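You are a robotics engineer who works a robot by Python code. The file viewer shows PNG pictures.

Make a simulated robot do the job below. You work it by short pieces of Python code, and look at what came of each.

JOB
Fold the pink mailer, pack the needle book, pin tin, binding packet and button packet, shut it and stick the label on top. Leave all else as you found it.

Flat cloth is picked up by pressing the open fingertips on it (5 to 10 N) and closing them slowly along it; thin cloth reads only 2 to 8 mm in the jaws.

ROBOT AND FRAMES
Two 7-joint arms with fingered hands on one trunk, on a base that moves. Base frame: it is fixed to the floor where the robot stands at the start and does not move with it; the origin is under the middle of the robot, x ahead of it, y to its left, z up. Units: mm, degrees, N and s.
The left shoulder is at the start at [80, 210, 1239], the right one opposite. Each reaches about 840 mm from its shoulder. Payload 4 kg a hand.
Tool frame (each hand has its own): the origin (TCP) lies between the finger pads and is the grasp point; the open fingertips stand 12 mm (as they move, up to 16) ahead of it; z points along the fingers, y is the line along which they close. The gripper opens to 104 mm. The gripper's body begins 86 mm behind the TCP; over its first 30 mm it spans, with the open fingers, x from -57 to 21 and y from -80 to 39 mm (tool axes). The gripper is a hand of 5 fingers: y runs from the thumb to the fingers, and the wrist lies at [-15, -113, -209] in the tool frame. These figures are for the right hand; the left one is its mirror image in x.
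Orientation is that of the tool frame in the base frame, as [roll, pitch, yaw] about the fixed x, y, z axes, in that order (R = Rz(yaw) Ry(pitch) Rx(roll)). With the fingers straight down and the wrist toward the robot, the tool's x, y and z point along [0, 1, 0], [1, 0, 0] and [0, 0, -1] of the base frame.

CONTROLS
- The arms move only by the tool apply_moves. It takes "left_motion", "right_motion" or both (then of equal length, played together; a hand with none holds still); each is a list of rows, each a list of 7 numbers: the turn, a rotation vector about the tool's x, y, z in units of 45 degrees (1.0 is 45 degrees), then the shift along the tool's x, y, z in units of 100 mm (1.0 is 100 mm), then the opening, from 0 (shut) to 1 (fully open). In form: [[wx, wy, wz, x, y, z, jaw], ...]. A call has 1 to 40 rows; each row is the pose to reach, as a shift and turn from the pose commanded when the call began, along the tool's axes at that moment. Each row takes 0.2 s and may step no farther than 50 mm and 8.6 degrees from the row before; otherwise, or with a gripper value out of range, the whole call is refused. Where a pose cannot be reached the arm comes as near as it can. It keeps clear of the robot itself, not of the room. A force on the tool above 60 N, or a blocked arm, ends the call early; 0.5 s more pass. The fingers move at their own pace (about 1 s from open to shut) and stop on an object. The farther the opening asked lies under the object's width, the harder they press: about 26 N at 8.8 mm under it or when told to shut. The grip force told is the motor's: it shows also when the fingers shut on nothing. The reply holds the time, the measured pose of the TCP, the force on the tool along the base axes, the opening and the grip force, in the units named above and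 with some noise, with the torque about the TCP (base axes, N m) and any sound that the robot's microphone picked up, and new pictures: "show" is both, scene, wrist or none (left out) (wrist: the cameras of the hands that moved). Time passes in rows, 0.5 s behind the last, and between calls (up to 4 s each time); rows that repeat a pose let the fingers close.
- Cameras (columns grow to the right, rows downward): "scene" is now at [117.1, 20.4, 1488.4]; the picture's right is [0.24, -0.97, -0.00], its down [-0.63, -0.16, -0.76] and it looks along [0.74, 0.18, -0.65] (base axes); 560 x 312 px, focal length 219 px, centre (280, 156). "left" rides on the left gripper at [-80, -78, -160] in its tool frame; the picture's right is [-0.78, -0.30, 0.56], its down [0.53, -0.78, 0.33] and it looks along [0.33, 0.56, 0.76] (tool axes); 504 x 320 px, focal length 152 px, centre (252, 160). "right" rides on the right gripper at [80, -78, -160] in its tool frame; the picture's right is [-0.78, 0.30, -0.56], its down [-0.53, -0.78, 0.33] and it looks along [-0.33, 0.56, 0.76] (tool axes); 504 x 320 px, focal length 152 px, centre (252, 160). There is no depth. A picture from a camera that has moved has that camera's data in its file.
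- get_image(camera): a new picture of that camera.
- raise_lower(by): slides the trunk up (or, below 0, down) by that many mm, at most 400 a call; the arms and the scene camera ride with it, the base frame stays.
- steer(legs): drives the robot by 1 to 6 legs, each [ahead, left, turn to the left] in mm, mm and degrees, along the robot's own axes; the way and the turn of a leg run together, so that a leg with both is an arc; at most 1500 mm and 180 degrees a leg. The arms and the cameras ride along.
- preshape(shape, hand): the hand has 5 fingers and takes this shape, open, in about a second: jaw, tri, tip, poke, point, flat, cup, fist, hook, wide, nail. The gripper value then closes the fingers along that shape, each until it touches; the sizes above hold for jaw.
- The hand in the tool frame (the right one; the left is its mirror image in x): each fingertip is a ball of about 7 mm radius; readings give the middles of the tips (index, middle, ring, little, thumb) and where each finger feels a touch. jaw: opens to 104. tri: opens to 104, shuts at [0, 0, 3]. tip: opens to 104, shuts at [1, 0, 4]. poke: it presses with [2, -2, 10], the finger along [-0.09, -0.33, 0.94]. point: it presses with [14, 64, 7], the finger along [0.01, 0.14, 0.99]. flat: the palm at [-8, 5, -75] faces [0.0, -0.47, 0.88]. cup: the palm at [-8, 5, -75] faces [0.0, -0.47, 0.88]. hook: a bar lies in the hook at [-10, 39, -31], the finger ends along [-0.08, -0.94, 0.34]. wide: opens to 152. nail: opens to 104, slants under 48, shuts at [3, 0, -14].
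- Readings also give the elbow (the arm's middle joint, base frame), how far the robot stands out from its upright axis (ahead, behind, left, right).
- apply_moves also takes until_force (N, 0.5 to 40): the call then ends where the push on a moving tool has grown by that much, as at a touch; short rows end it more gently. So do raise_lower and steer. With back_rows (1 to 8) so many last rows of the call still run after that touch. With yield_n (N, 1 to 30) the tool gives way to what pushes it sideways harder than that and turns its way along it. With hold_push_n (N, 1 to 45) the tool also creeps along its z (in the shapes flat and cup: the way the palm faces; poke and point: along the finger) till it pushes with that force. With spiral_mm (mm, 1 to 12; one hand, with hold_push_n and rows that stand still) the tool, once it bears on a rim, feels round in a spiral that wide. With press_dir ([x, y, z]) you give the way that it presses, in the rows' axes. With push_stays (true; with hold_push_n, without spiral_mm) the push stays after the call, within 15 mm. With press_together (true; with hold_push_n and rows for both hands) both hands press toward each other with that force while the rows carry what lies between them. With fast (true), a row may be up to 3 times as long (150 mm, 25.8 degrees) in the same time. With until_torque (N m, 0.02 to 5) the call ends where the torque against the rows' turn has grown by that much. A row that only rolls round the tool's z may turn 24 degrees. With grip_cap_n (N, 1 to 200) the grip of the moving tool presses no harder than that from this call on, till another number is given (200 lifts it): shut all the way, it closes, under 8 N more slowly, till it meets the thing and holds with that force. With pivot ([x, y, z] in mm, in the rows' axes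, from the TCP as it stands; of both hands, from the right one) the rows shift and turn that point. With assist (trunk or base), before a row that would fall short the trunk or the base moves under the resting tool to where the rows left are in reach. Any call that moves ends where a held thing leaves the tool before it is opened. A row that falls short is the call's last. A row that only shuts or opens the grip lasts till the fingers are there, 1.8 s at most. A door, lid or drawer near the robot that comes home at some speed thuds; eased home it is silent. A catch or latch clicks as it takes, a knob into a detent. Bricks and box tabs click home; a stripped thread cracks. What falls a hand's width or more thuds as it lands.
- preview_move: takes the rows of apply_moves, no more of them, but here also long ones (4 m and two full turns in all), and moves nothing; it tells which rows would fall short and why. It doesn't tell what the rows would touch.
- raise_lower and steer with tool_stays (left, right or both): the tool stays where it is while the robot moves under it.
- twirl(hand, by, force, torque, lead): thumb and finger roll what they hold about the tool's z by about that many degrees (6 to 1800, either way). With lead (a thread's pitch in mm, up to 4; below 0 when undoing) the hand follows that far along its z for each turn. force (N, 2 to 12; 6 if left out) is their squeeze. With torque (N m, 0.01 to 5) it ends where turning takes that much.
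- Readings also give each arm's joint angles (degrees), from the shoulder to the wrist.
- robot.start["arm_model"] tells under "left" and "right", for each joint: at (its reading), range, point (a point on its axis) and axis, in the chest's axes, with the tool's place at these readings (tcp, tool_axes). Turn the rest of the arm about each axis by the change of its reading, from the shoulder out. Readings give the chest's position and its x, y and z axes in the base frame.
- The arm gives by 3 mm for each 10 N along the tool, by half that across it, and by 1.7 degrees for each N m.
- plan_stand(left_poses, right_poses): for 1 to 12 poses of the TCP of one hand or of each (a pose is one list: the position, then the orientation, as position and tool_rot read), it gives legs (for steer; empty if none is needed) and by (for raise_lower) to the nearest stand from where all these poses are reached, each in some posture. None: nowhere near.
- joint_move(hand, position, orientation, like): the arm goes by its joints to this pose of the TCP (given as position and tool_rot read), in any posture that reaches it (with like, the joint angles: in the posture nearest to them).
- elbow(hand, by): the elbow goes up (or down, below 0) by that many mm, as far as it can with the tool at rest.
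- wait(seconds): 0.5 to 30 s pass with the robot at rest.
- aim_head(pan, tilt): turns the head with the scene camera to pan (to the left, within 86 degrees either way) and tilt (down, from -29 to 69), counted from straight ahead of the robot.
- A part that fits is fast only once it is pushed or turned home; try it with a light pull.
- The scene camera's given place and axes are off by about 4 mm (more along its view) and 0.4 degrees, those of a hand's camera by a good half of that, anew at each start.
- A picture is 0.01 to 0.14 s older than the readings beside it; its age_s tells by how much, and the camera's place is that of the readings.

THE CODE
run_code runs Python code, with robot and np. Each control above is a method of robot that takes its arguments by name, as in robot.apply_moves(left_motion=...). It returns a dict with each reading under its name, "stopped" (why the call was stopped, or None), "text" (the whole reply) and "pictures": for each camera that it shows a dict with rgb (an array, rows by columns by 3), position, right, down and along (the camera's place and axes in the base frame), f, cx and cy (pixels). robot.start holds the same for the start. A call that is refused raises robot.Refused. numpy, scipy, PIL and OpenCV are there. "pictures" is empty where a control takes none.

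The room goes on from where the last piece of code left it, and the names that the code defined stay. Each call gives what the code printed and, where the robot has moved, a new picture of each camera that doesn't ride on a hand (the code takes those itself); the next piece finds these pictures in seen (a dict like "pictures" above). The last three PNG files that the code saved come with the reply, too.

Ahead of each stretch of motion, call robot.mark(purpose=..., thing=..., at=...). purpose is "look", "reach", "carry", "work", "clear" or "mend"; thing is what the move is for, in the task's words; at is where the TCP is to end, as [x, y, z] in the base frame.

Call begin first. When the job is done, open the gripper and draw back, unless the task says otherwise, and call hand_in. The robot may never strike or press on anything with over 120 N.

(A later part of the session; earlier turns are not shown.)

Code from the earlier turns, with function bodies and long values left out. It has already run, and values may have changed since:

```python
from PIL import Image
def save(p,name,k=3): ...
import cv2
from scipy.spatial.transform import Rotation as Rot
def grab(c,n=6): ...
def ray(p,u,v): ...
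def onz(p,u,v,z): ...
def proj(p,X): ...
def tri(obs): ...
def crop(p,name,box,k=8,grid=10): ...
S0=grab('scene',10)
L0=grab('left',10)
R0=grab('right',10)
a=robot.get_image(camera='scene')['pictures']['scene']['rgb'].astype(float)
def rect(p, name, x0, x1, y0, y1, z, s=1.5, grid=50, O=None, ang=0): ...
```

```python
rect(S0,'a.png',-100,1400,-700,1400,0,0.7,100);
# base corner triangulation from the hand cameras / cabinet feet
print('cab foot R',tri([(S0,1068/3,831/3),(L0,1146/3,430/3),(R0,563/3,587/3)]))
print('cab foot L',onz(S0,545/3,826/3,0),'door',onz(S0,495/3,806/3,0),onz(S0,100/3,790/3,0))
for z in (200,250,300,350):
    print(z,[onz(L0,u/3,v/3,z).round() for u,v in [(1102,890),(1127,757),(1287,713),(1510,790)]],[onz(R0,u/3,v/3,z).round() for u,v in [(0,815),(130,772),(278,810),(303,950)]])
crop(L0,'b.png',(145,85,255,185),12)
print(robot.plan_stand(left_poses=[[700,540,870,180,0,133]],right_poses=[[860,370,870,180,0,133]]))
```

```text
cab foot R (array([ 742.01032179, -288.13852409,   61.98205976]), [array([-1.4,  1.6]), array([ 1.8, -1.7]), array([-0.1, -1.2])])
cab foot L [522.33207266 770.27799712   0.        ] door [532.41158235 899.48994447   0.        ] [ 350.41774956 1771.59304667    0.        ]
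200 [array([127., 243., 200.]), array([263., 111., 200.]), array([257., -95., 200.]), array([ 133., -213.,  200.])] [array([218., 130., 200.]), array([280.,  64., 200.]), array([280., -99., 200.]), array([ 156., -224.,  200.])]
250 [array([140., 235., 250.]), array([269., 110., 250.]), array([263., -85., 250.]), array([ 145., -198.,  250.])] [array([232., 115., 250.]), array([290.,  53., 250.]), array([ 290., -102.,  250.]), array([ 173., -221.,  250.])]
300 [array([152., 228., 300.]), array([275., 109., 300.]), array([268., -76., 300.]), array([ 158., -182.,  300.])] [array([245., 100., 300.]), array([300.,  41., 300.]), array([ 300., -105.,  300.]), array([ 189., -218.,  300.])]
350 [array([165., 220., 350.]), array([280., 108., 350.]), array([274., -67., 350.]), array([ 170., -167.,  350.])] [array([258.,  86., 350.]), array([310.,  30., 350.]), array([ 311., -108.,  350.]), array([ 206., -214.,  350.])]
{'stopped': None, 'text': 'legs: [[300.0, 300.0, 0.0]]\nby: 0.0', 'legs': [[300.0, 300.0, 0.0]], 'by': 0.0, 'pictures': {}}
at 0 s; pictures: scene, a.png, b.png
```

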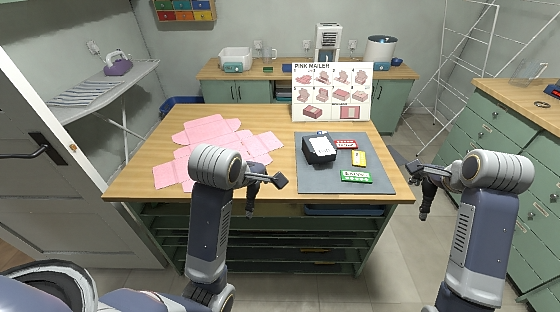

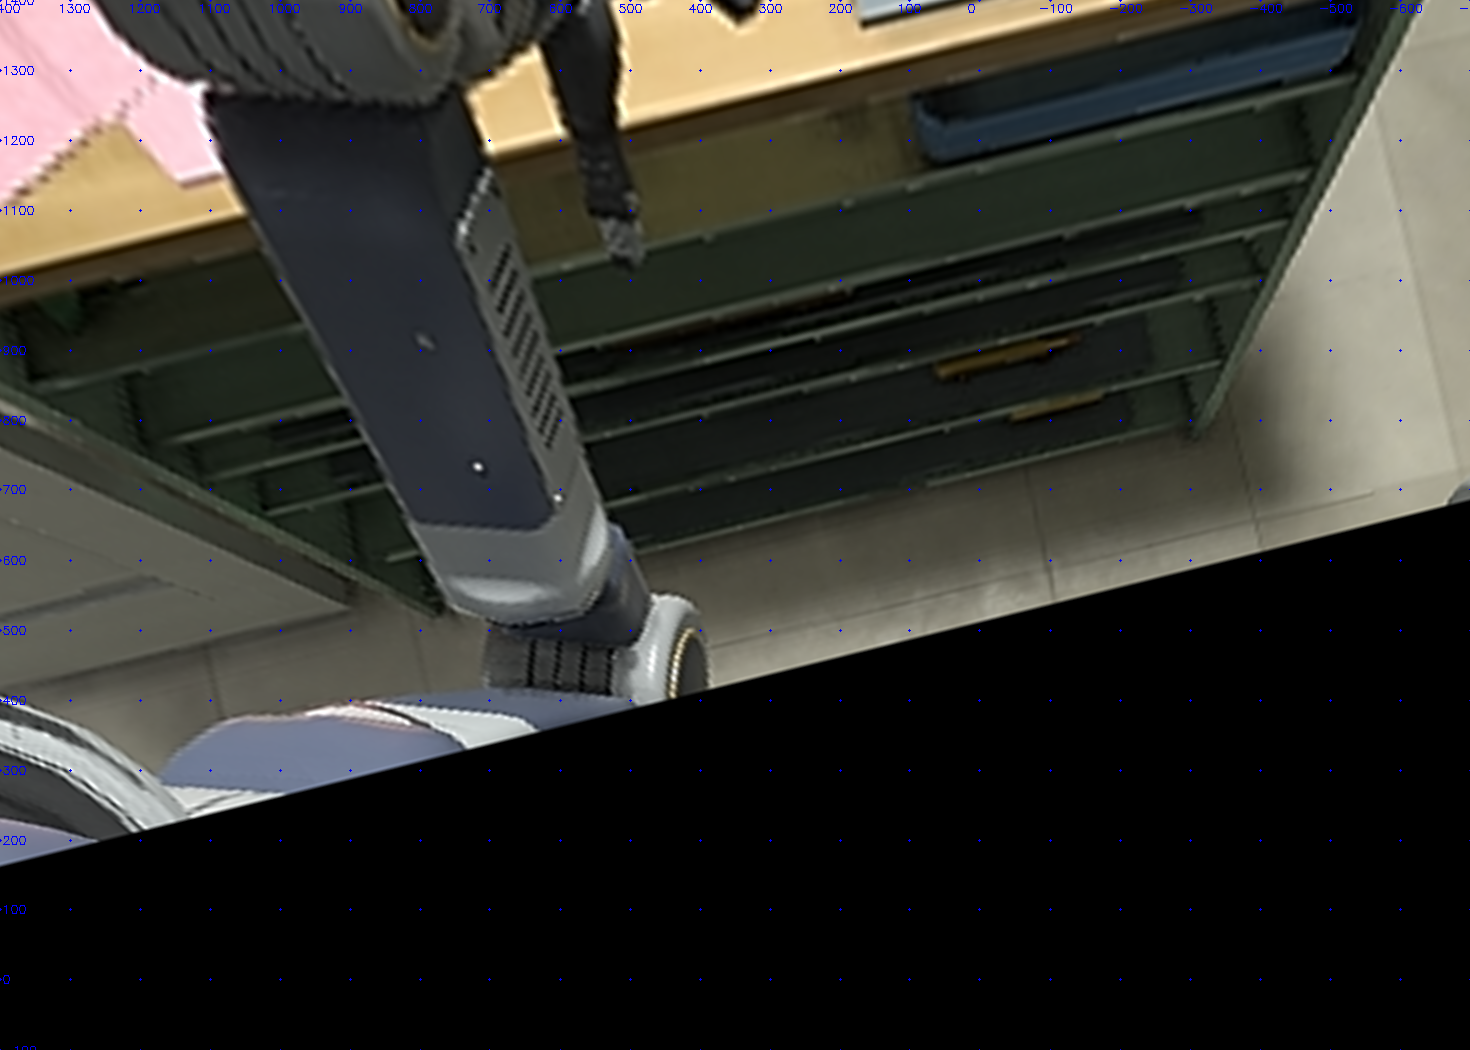

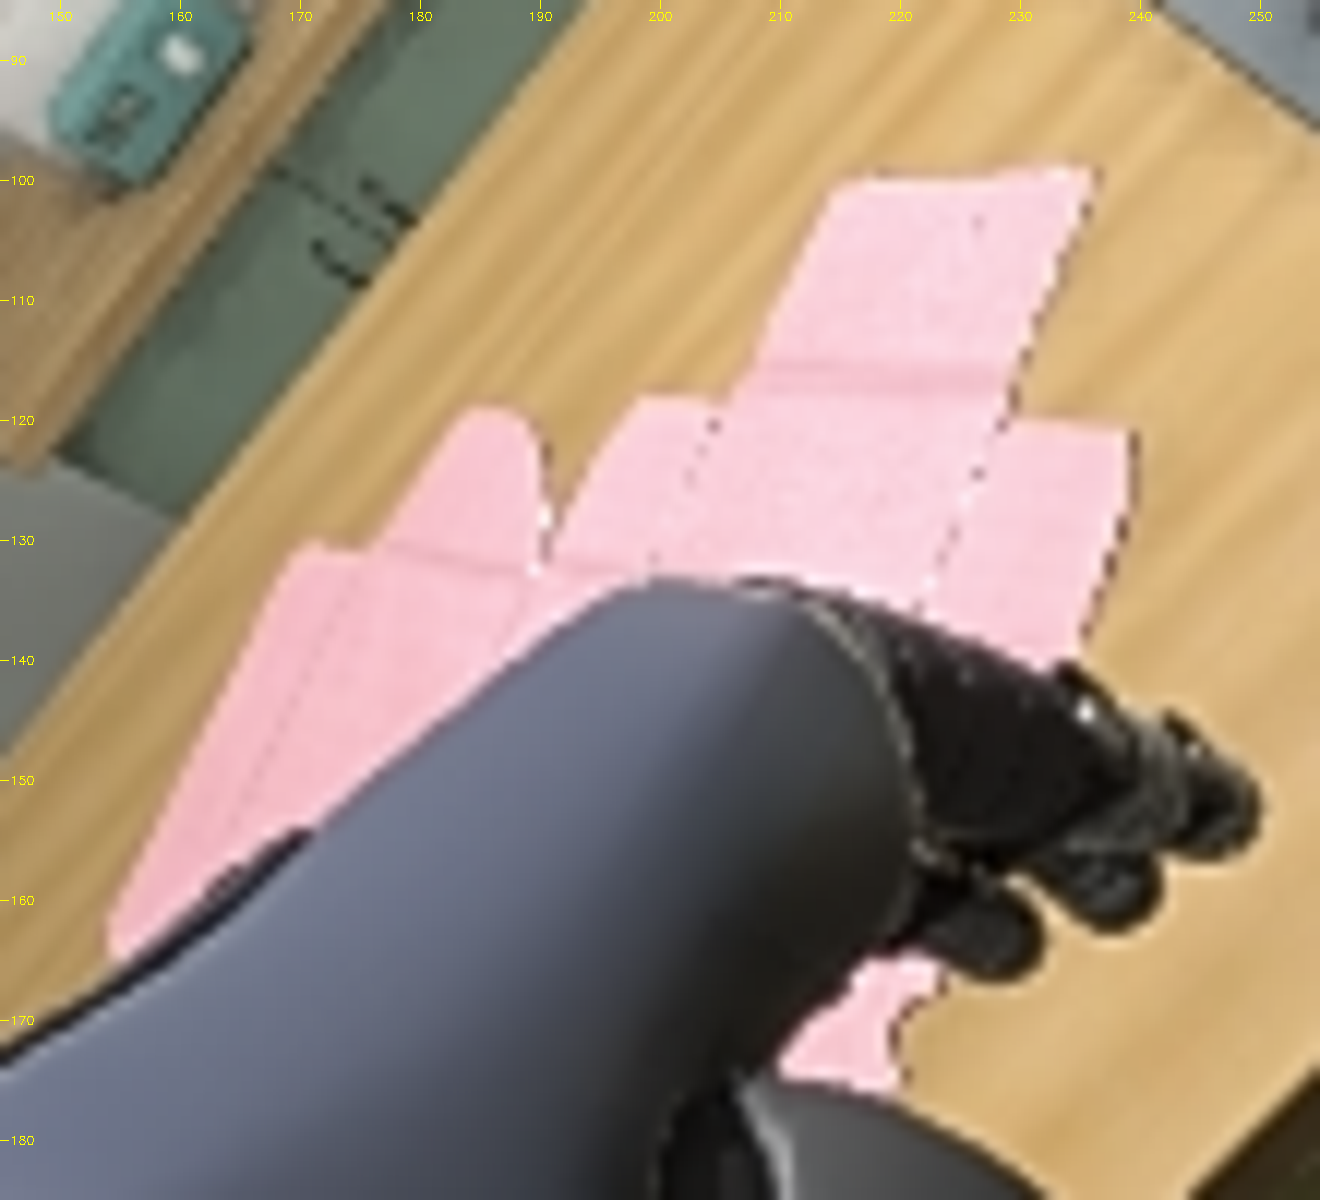

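```python
robot.mark(purpose="reach",thing="pink mailer",at=[567,490,1030])
r=robot.steer(legs=[[354,-82,43]])
print(r['text'])
S1=grab('scene',6);L1=grab('left',6);R1=grab('right',6)
save(S1,'a.png');save(L1,'b.png');save(R1,'c.png')
```

```text
time: 2.7
left_position: [562.3, 486.9, 1032.4]
left_tool_rot: [-180.0, 0.0, 133.0]
left_force: [0.5, -0.9, -0.5]
left_torque: [0.03, 0.02, 0.0]
left_width: 103.7
left_grasp_force: 0.1
left_shape: jaw
left_fingertips: [[-5.8, 57.7, 3.1], [10.9, 58.6, 4.0], [27.8, 59.8, 0.9], [43.2, 57.0, -18.8], [0.0, -58.9, 3.0]]
left_joint angles: [-3.2, 29.9, -1.8, 121.5, -2.4, -114.4, 3.4]
left_elbow: [362.2, 343.0, 968.5]
right_position: [916.9, 255.6, 1025.6]
right_tool_rot: [-180.0, 0.0, 132.9]
right_force: [0.3, -0.6, -0.1]
right_torque: [0.02, 0.02, -0.01]
right_width: 103.5
right_grasp_force: 0.0
right_shape: jaw
right_fingertips: [[5.7, 57.9, 3.3], [-11.4, 58.3, 4.3], [-27.6, 59.2, -0.3], [-43.8, 57.4, -19.7], [0.1, -59.2, 1.2]]
right_joint angles: [10.8, 40.5, -5.3, 97.9, 7.0, -101.2, -1.9]
right_elbow: [701.4, 46.1, 998.3]
trunk travel left (down, up): [-614.0, 226.0]
robot x, y, heading: [348.7, 52.5, 43.0]
stands out: [632.0, 270.0, 278.0, 300.0]
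chest position: [349.8, 50.8, 1237.5]
chest axes: [[0.7311, 0.6822, -0.0011], [-0.6822, 0.7311, 0.0001], [0.0009, 0.0007, 1.0]]
head pan, tilt: [14.0, 40.2]
at 3 s; pictures: scene, a.png, b.png, c.png
```

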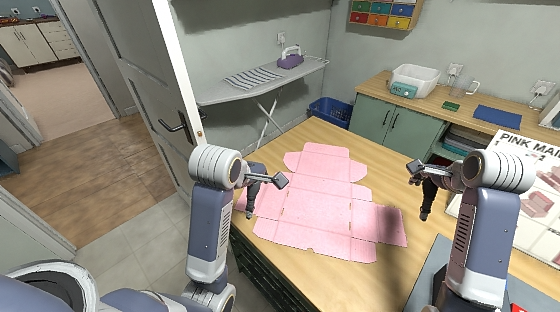

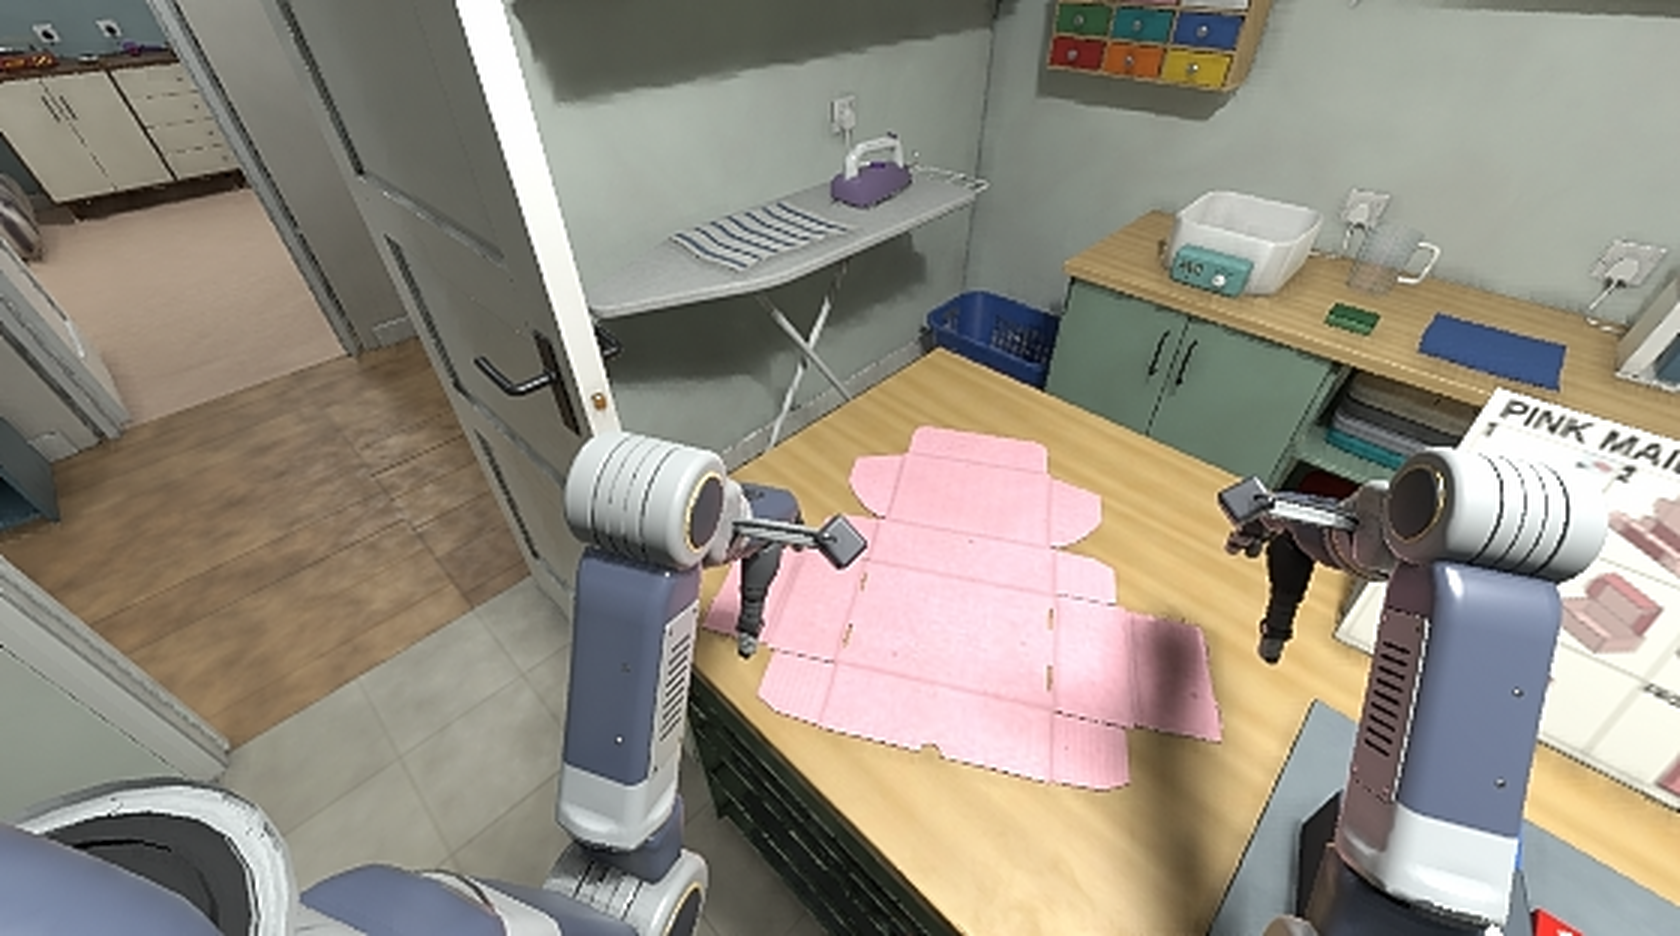

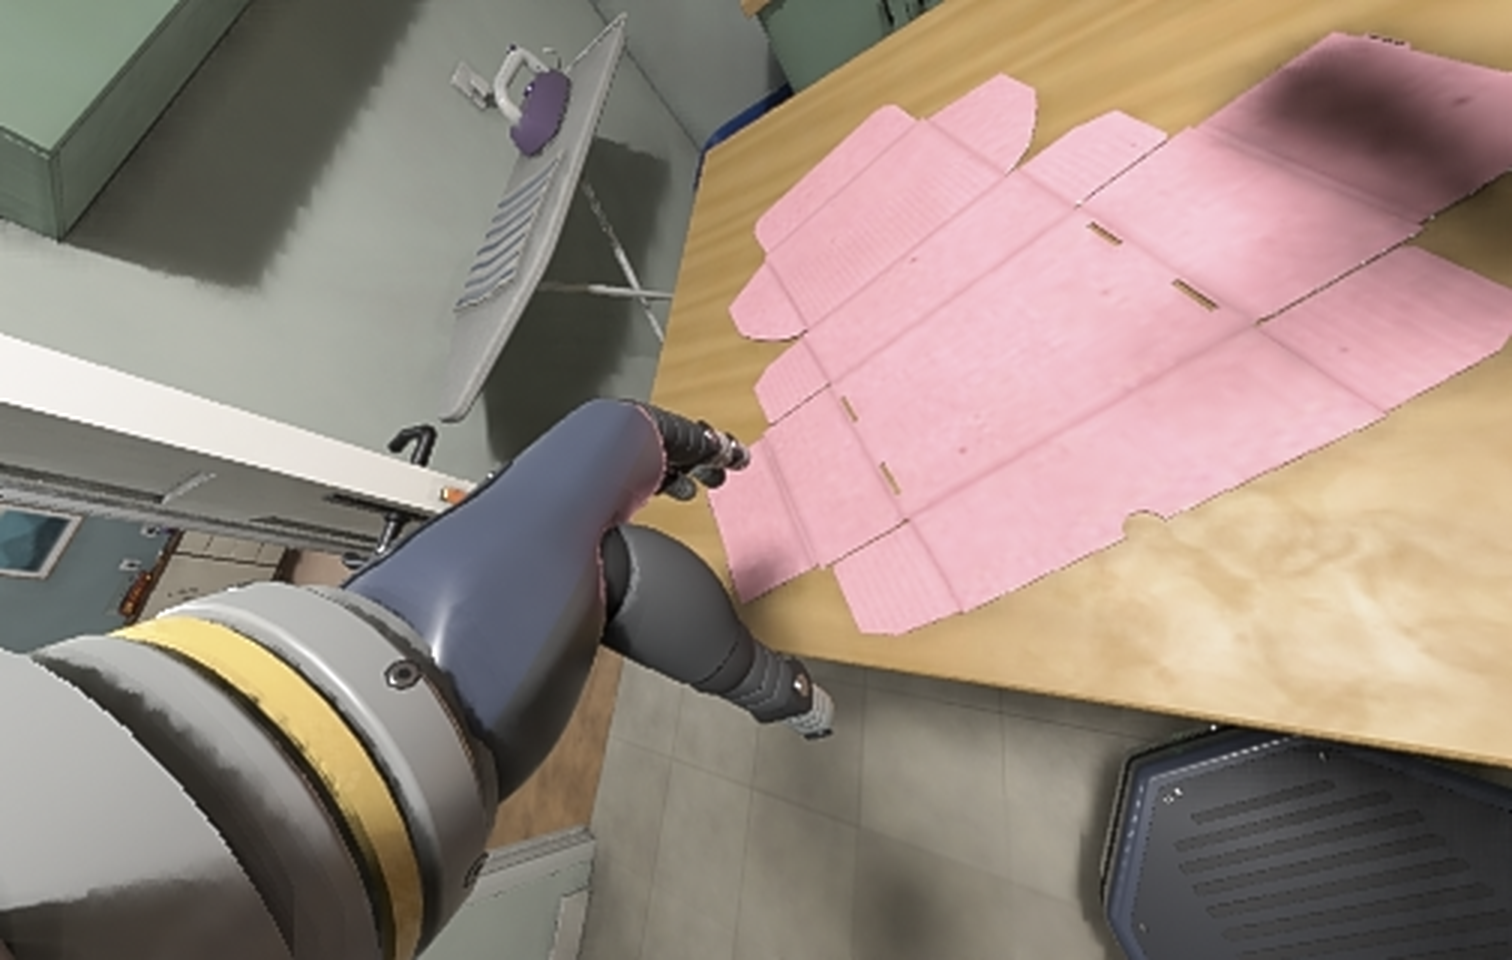

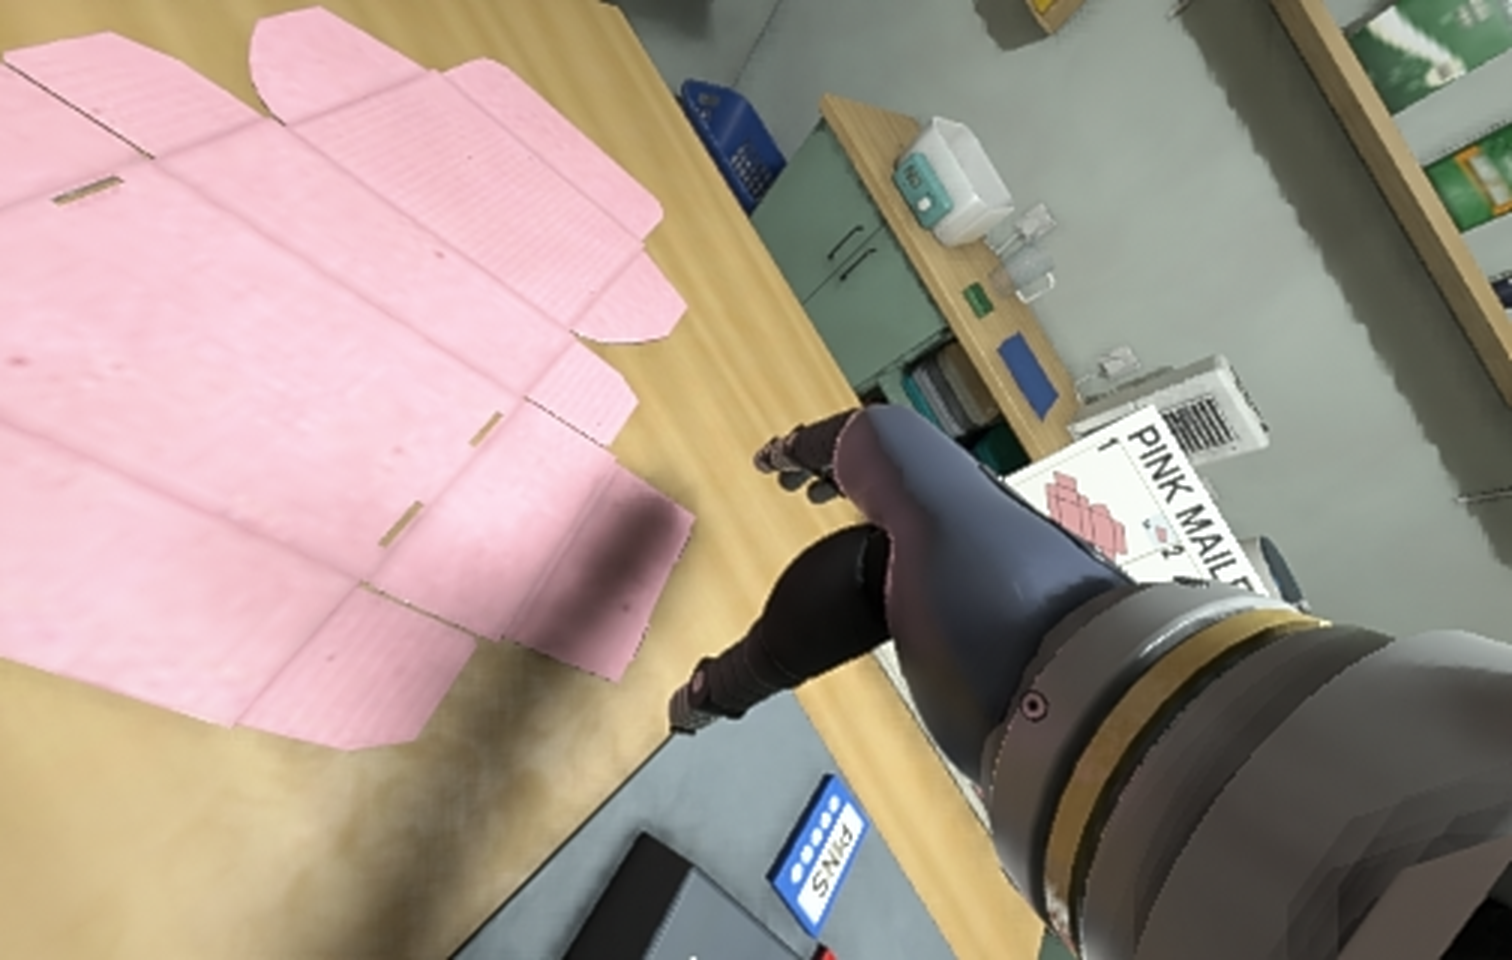

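```python
O=np.array([780,457.]);ANG=43
rect(S1,'a.png',-200,400,-320,320,850,2.2,50,O,ANG);
rect(L1,'b.png',-200,400,-320,320,850,2.2,50,O,ANG);
rect(R1,'c.png',-200,400,-320,320,850,2.2,50,O,ANG);
```

```text
at 3 s; pictures: a.png, b.png, c.png
```

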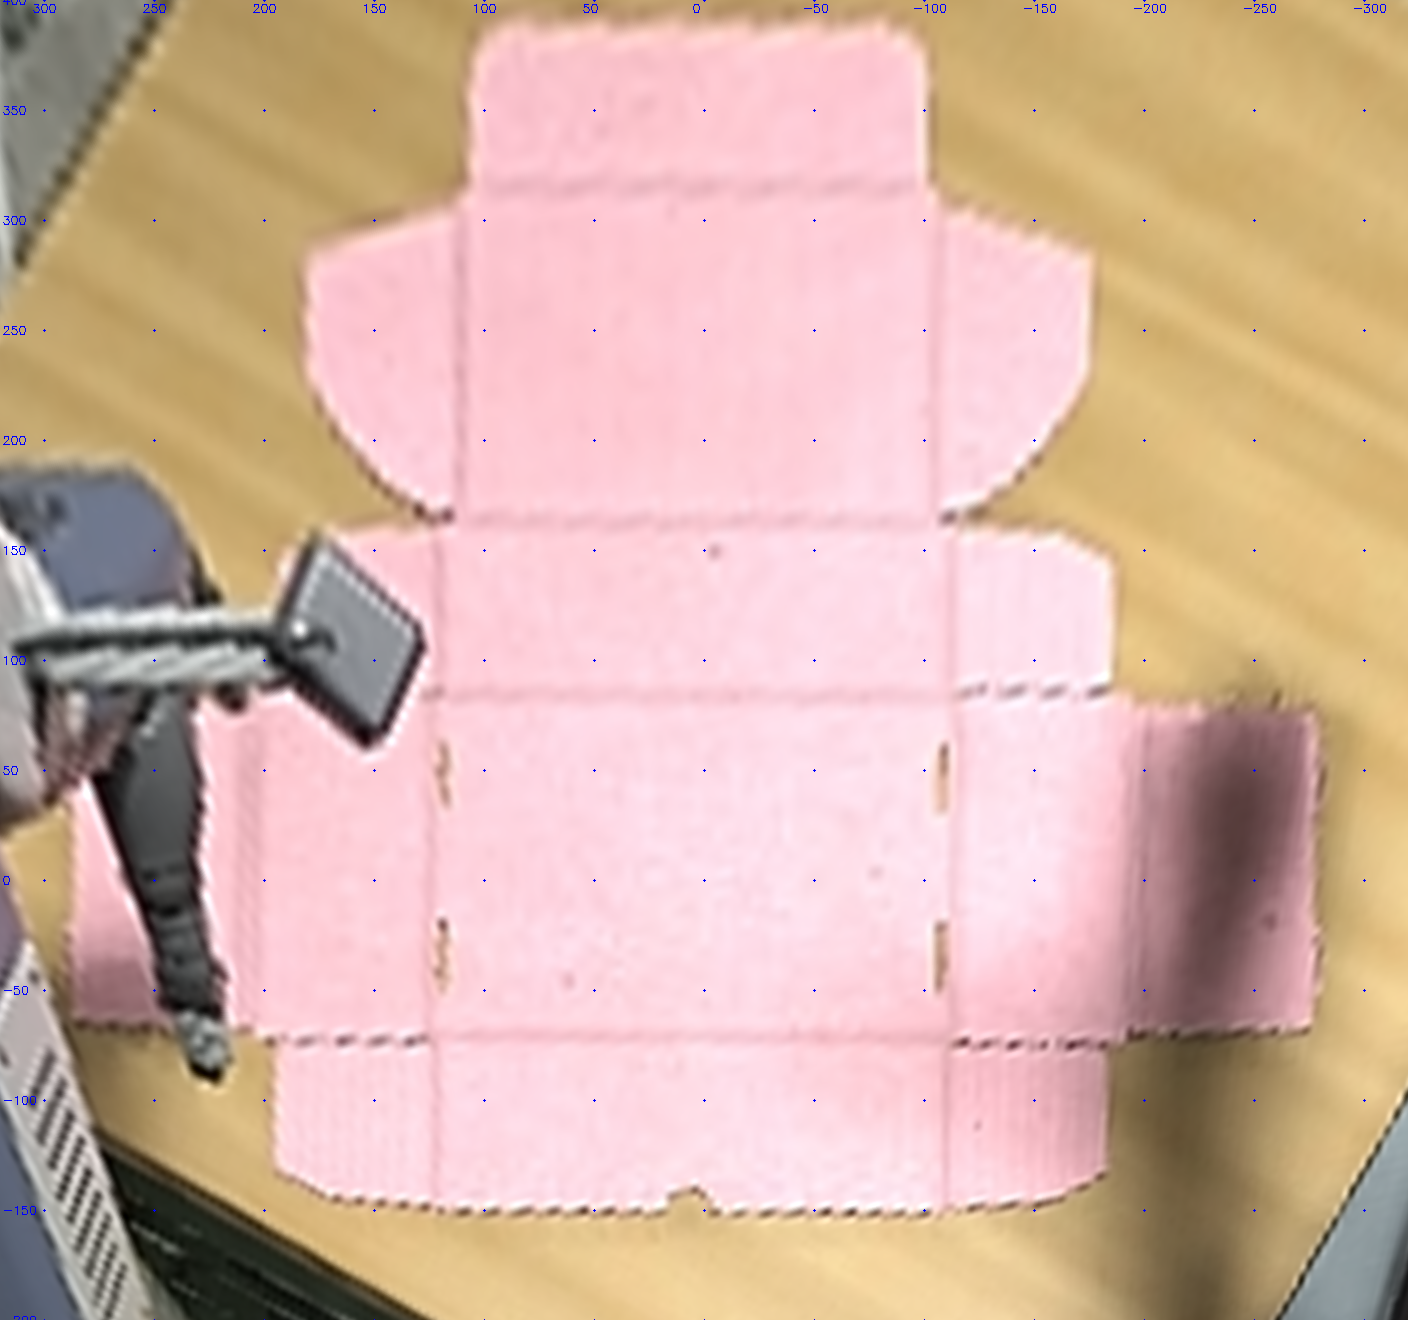

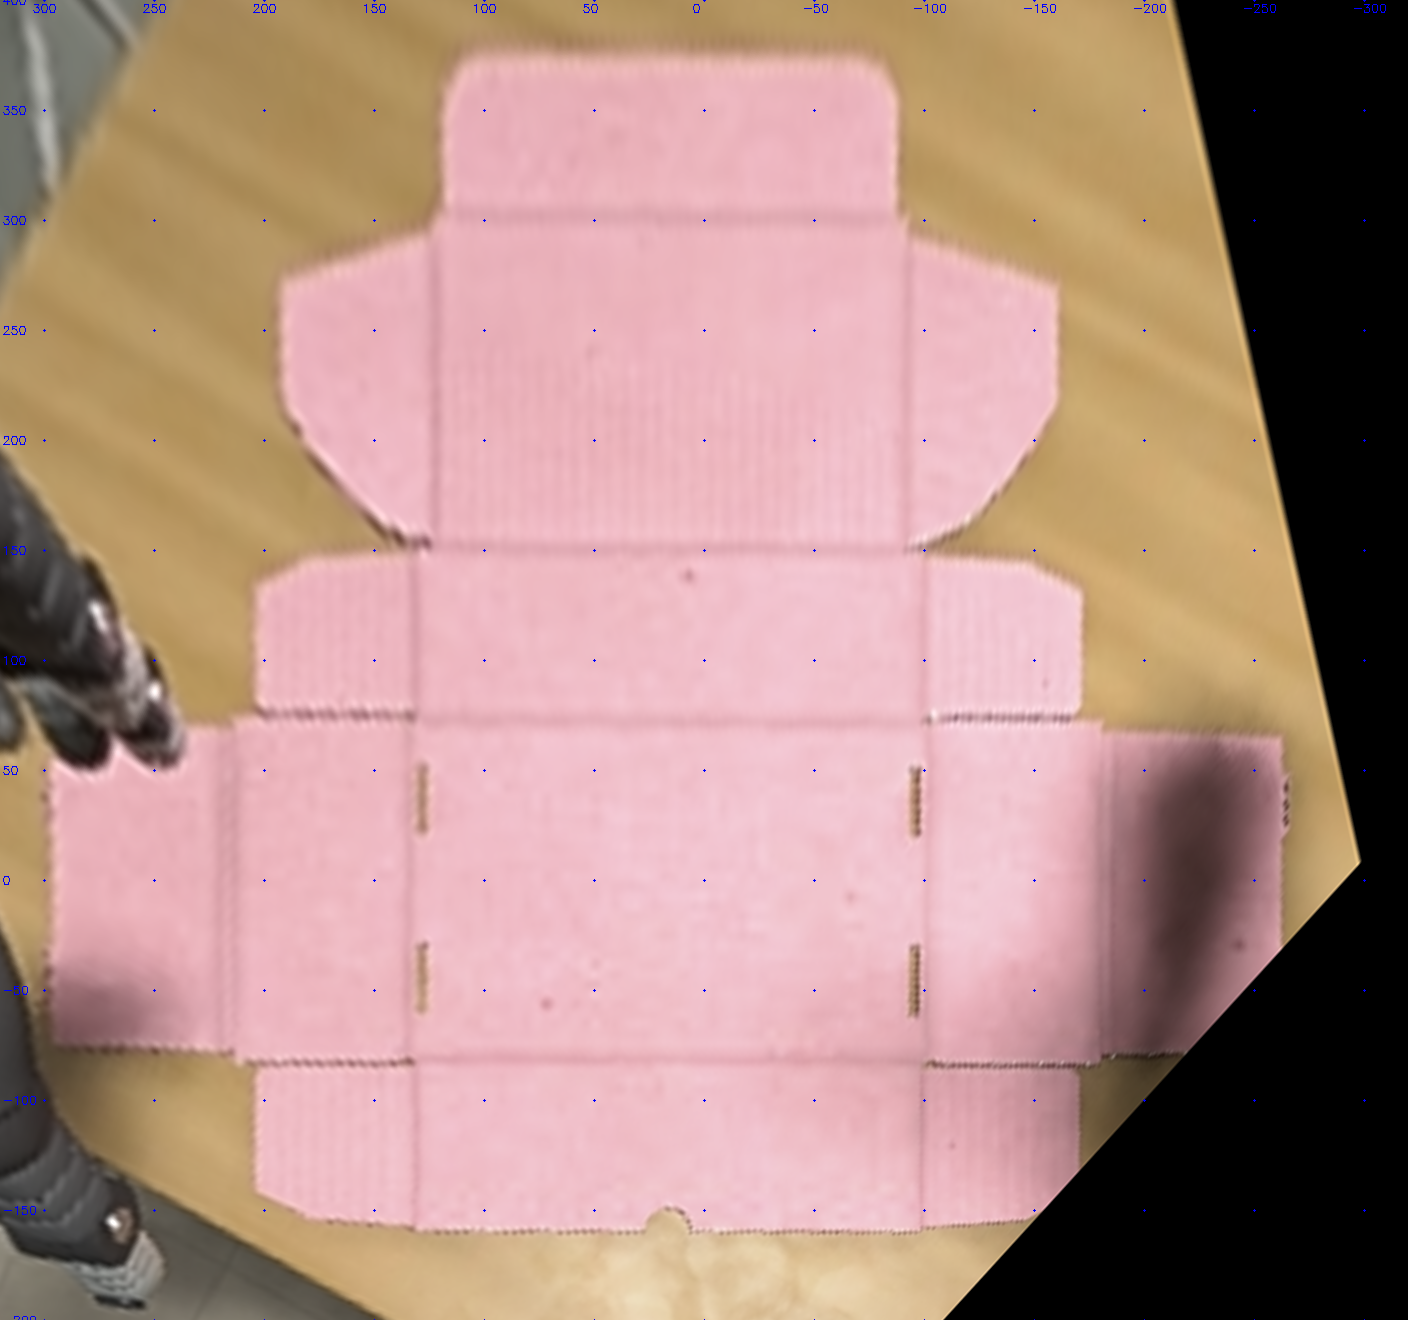

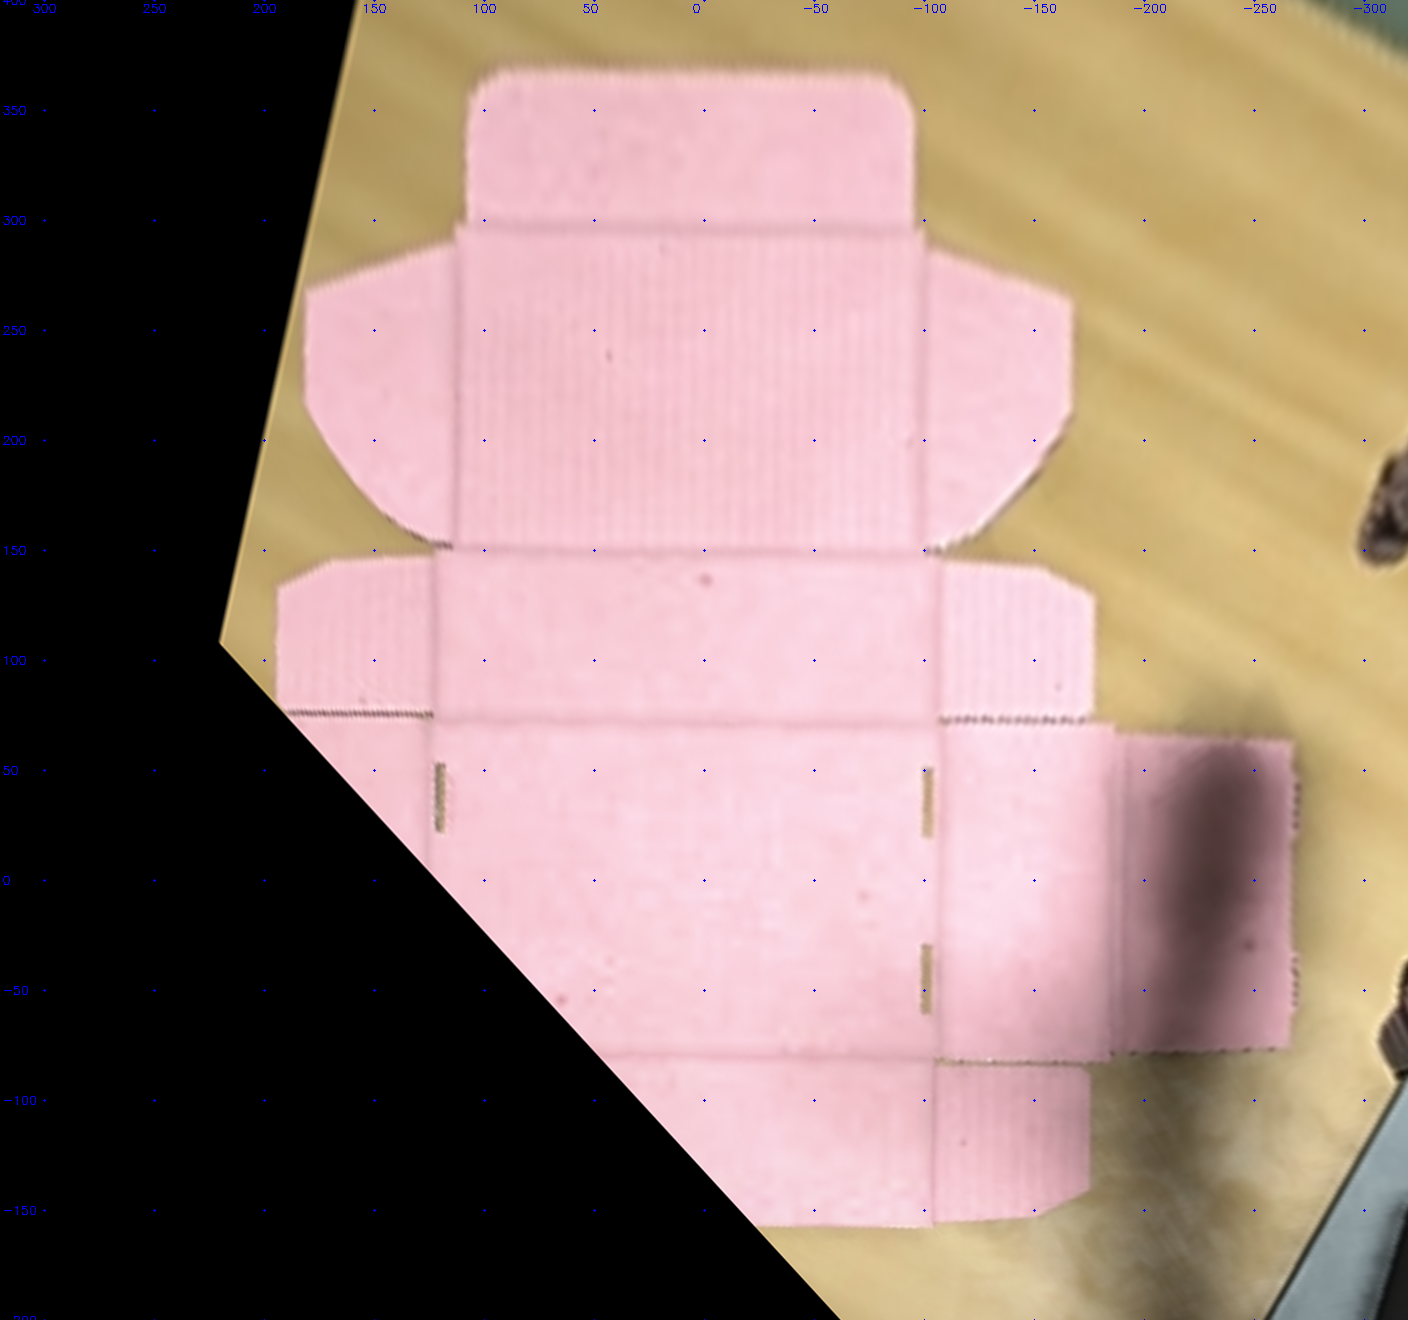

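```python
from scipy.optimize import least_squares
def unrect(p,col,row,x1,y1,z,s,O=None,ang=0):
    X=x1-(row)/s;Y=y1-(col)/s
    if O is not None:
        c,sn=np.cos(np.radians(ang)),np.sin(np.radians(ang)); X,Y=O[0]+c*X-sn*Y,O[1]+sn*X+c*Y
    return proj(p,[X,Y,z])
F1=dict(sLB=[(444,774),(422,798),(440,797)],sLF=[(442,956),(422,977),None],sRB=[(942,777),(915,801),(928,802)],sRF=[(940,957),(914,981),(926,979)],
p1=[(714,551),(688,576),(705,580)],p2=[(569,980),(546,1003),(561,999)],p3=[(1270,920),(1239,944),(1249,945)],p4=[(977,1126),(952,1145),(963,1142)],p5=[(876,872),(851,897),(864,896)],
dR=[(1094,258),(1060,288),(1074,298)],dL=[(306,254),(280,280),(305,290)],eBR=[(1112,560),(1083,590),(1096,594)],eBL=[None,(254,582),(277,586)],
iRF=[(1316,707),(1283,737),(1294,741)],iRN=[(1313,1028),None,(1290,1047)],iLN=[(75,1024),(50,1046),None],eFL=[(274,1168),(254,1190),None])
F0=dict(mNL=[(952,930),(943,944),(946,944)],mNR=[(1343,838),(1333,849),(1332,857)],mFR=[(1242,398),(1231,410),(1233,431)],mFL=[(849,494),(838,506),None],
iRF=[(715,519),(704,528),None],iRN=[(823,637),(812,652),None],iLN=[(373,1054),None,None],dR=[(479,428),(461,436),None])
OBS=[]
for n,l in F1.items():
    for c,p,q in zip(['scene','left','right'],[S1,L1,R1],l):
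        if q: OBS.append((n,c,p,unrect(p,q[0],q[1],400,320,850,2.2,O,ANG)))
for n,l in F0.items():
    for c,p,q in zip(['scene','left','right'],[S0,L0,R0],l):
        if q: OBS.append((n,c,p,unrect(p,q[0],q[1],1500,950,850,1.1)))
OBS.append(('mFL','scene',S1,np.array([1315,699])/3))
def corr(p,e):
    M=np.array([p['right'],p['down'],p['along']]).T
    M2=M@Rot.from_rotvec(np.radians(e[:3])).as_matrix()
    q=dict(p);q['position']=np.array(p['position'])+M@e[3:6];q['right'],q['down'],q['along']=M2.T
    return q
names=sorted({o[0] for o in OBS}); ci={'scene':0,'left':1,'right':2}
x0=np.zeros(18+1+2*len(names)); x0[18]=850
for i,n in enumerate(names):
    o=[o for o in OBS if o[0]==n][-1]; x0[19+2*i:21+2*i]=onz(o[2],*o[3],850)[:2]
def res(x,zfix=None):
    r=[]
    for n,c,p,uv in OBS:
        i=names.index(n); X=np.r_[x[19+2*i:21+2*i],x[18]+(1 if n[0]=='m' else 0)]
        r+=list((proj(corr(p,x[6*ci[c]:6*ci[c]+6]),X)-uv)/0.35)
    for c in range(3):
        s=1 if c==0 else .6
        r+=list(x[6*c:6*c+3]/(0.4*s))+list(x[6*c+3:6*c+6]/(np.array([3,3,5])*s))
    return np.array(r)
sol=least_squares(res,x0,loss='soft_l1')
x=sol.x; print(x[:18].reshape(3,6).round(2),x[18]); print(np.sqrt(np.mean(sol.fun[:-18]**2))*.35)
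cov=np.linalg.inv(sol.jac.T@sol.jac); print(np.sqrt(np.diag(cov))[:21].round(2))
CAL={c:x[6*i:6*i+6] for c,i in ci.items()}
PT={n:x[19+2*i:21+2*i] for i,n in enumerate(names)}
print({n:v.round(1) for n,v in PT.items()})
```

```text
[[-0.37 -0.41  0.06 -3.14  3.16 -1.8 ]
 [-0.16  0.39 -0.06  1.39 -1.48 -0.29]
 [ 0.21  0.06 -0.3   0.09  0.38 -4.63]] 849.4848467022566
0.2731211901596936
[0.17 0.2  0.15 2.98 2.77 1.93 0.16 0.15 0.16 1.79 1.55 2.43 0.18 0.18
 0.14 1.62 1.52 3.06 3.61 2.87 3.13]
{'dL': array([848. , 777.1]), 'dR': array([1088.4,  518.3]), 'eBL': array([740.4, 693. ]), 'eBR': array([995.9, 417.5]), 'eFL': array([539. , 506.8]), 'iLN': array([524.8, 617.1]), 'iRF': array([1009.8,  305.1]), 'iRN': array([905.6, 208.6]), 'mFL': array([1029.1,  183.6]), 'mFR': array([1114.7, -167.9]), 'mNL': array([639.3,  92.7]), 'mNR': array([ 723.2, -262.1]), 'p1': array([877.2, 552.2]), 'p2': array([691.9, 467.8]), 'p3': array([927.3, 255.3]), 'p4': array([770.8, 288.5]), 'p5': array([821.8, 399.4]), 'sLB': array([721.2, 572. ]), 'sLF': array([661.3, 516.8]), 'sRB': array([873.4, 407.7]), 'sRF': array([813.6, 352.3])}
at 3 s; pictures: none, as the robot has not moved
```

```python
from scipy.spatial.transform import Slerp
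ZT=849.0
WO=np.array([767.4,462.2,ZT]); WA=42.8
def Rz(a): return Rot.from_euler('z',a,degrees=True).as_matrix()
def Ry(a): return Rot.from_euler('y',a,degrees=True).as_matrix()
def Rx(a): return Rot.from_euler('x',a,degrees=True).as_matrix()
RW=Rz(WA)
def w2b(p): return WO+np.asarray(p,float)@RW.T
def b2w(p): return (np.asarray(p,float)-WO)@RW
RD=np.array([[0,1,0],[1,0,0],[0,0,-1.]]).T
def ori(yaw=0,pitch=0,roll=0):
    # in work frame: fingers down, wrist to robot; pitch>0 points the fingers forward; roll>0 points them to the left of the heading
    return Rz(yaw)@Rx(roll)@Ry(-pitch)@RD
ST={}
def upd(r):
    for k,v in r.items():
        if k not in('pictures','text'): ST[k]=v
def meas(h):
    return b2w(ST[h+'_position']), RW.T@Rot.from_euler('xyz',ST[h+'_tool_rot'],degrees=True).as_matrix()
def tips(h):
    p,R=meas(h); return p+np.array(ST[h+'_fingertips'])@R.T
def frc(h): return np.array(ST[h+'_force'])@RW
upd(r)
CMD={h:list(meas(h))+[1.0] for h in('left','right')}
def G(c,n=4): return corr(grab(c,n),CAL[c])
robot.mark(purpose="reach",thing="front wall of the pink mailer",at=list(w2b([-150,-40,25]).round()))
r=robot.preshape(shape='nail',hand='right'); upd(r); print(r['text'])
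p=G('right'); crop(p,'a.png',(200,120,330,260),9)
p=G('scene'); crop(p,'b.png',(390,150,470,230),12)
print(meas('left'),meas('right'))
```

```text
time: 3.6
left_position: [564.4, 486.5, 1030.7]
left_tool_rot: [-179.9, 0.0, 133.0]
left_force: [0.4, 0.4, -0.2]
left_torque: [0.06, 0.01, -0.02]
left_width: 103.7
left_grasp_force: 0.0
left_shape: jaw
left_fingertips: [[-5.8, 57.7, 3.1], [10.9, 58.6, 4.0], [27.8, 59.8, 0.9], [43.2, 57.0, -18.8], [0.0, -58.9, 3.0]]
left_joint angles: [-3.2, 30.0, -1.8, 121.3, -2.4, -114.3, 3.4]
left_elbow: [365.5, 342.8, 969.5]
right_position: [920.2, 257.6, 1022.8]
right_tool_rot: [-179.9, 0.0, 132.9]
right_force: [0.3, -0.1, 0.4]
right_torque: [0.0, -0.01, -0.02]
right_width: 103.1
right_grasp_force: 0.1
right_shape: nail
right_fingertips: [[0.8, 57.4, 2.8], [-8.8, -4.3, -44.9], [-24.6, -7.0, -51.4], [-37.3, -9.3, -56.3], [0.1, -59.2, 1.2]]
right_joint angles: [10.7, 40.6, -5.3, 97.7, 6.9, -101.0, -1.9]
right_elbow: [701.4, 46.1, 998.3]
trunk travel left (down, up): [-614.0, 226.0]
robot x, y, heading: [348.9, 52.5, 43.0]
stands out: [626.0, 270.0, 278.0, 300.0]
chest position: [352.2, 53.3, 1239.1]
chest axes: [[0.7312, 0.6822, -0.0027], [-0.6822, 0.7312, 0.0002], [0.0021, 0.0017, 1.0]]
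head pan, tilt: [14.0, 40.2]
(array([-132.4367388 ,  155.75622047,  181.7       ]), array([[-3.49065142e-03,  9.99992385e-01, -1.74531773e-03],
       [ 9.99993908e-01,  3.49064610e-03, -6.09233293e-06],
       [ 1.08420217e-19, -1.74532837e-03, -9.99998477e-01]])) (array([ -26.89976756, -253.93976157,  173.8       ]), array([[-1.74532837e-03,  9.99996954e-01, -1.74532571e-03],
       [ 9.99998477e-01,  1.74532571e-03, -3.04617110e-06],
       [-1.08420217e-19, -1.74532837e-03, -9.99998477e-01]]))
at 4 s; pictures: scene, a.png, b.png
```

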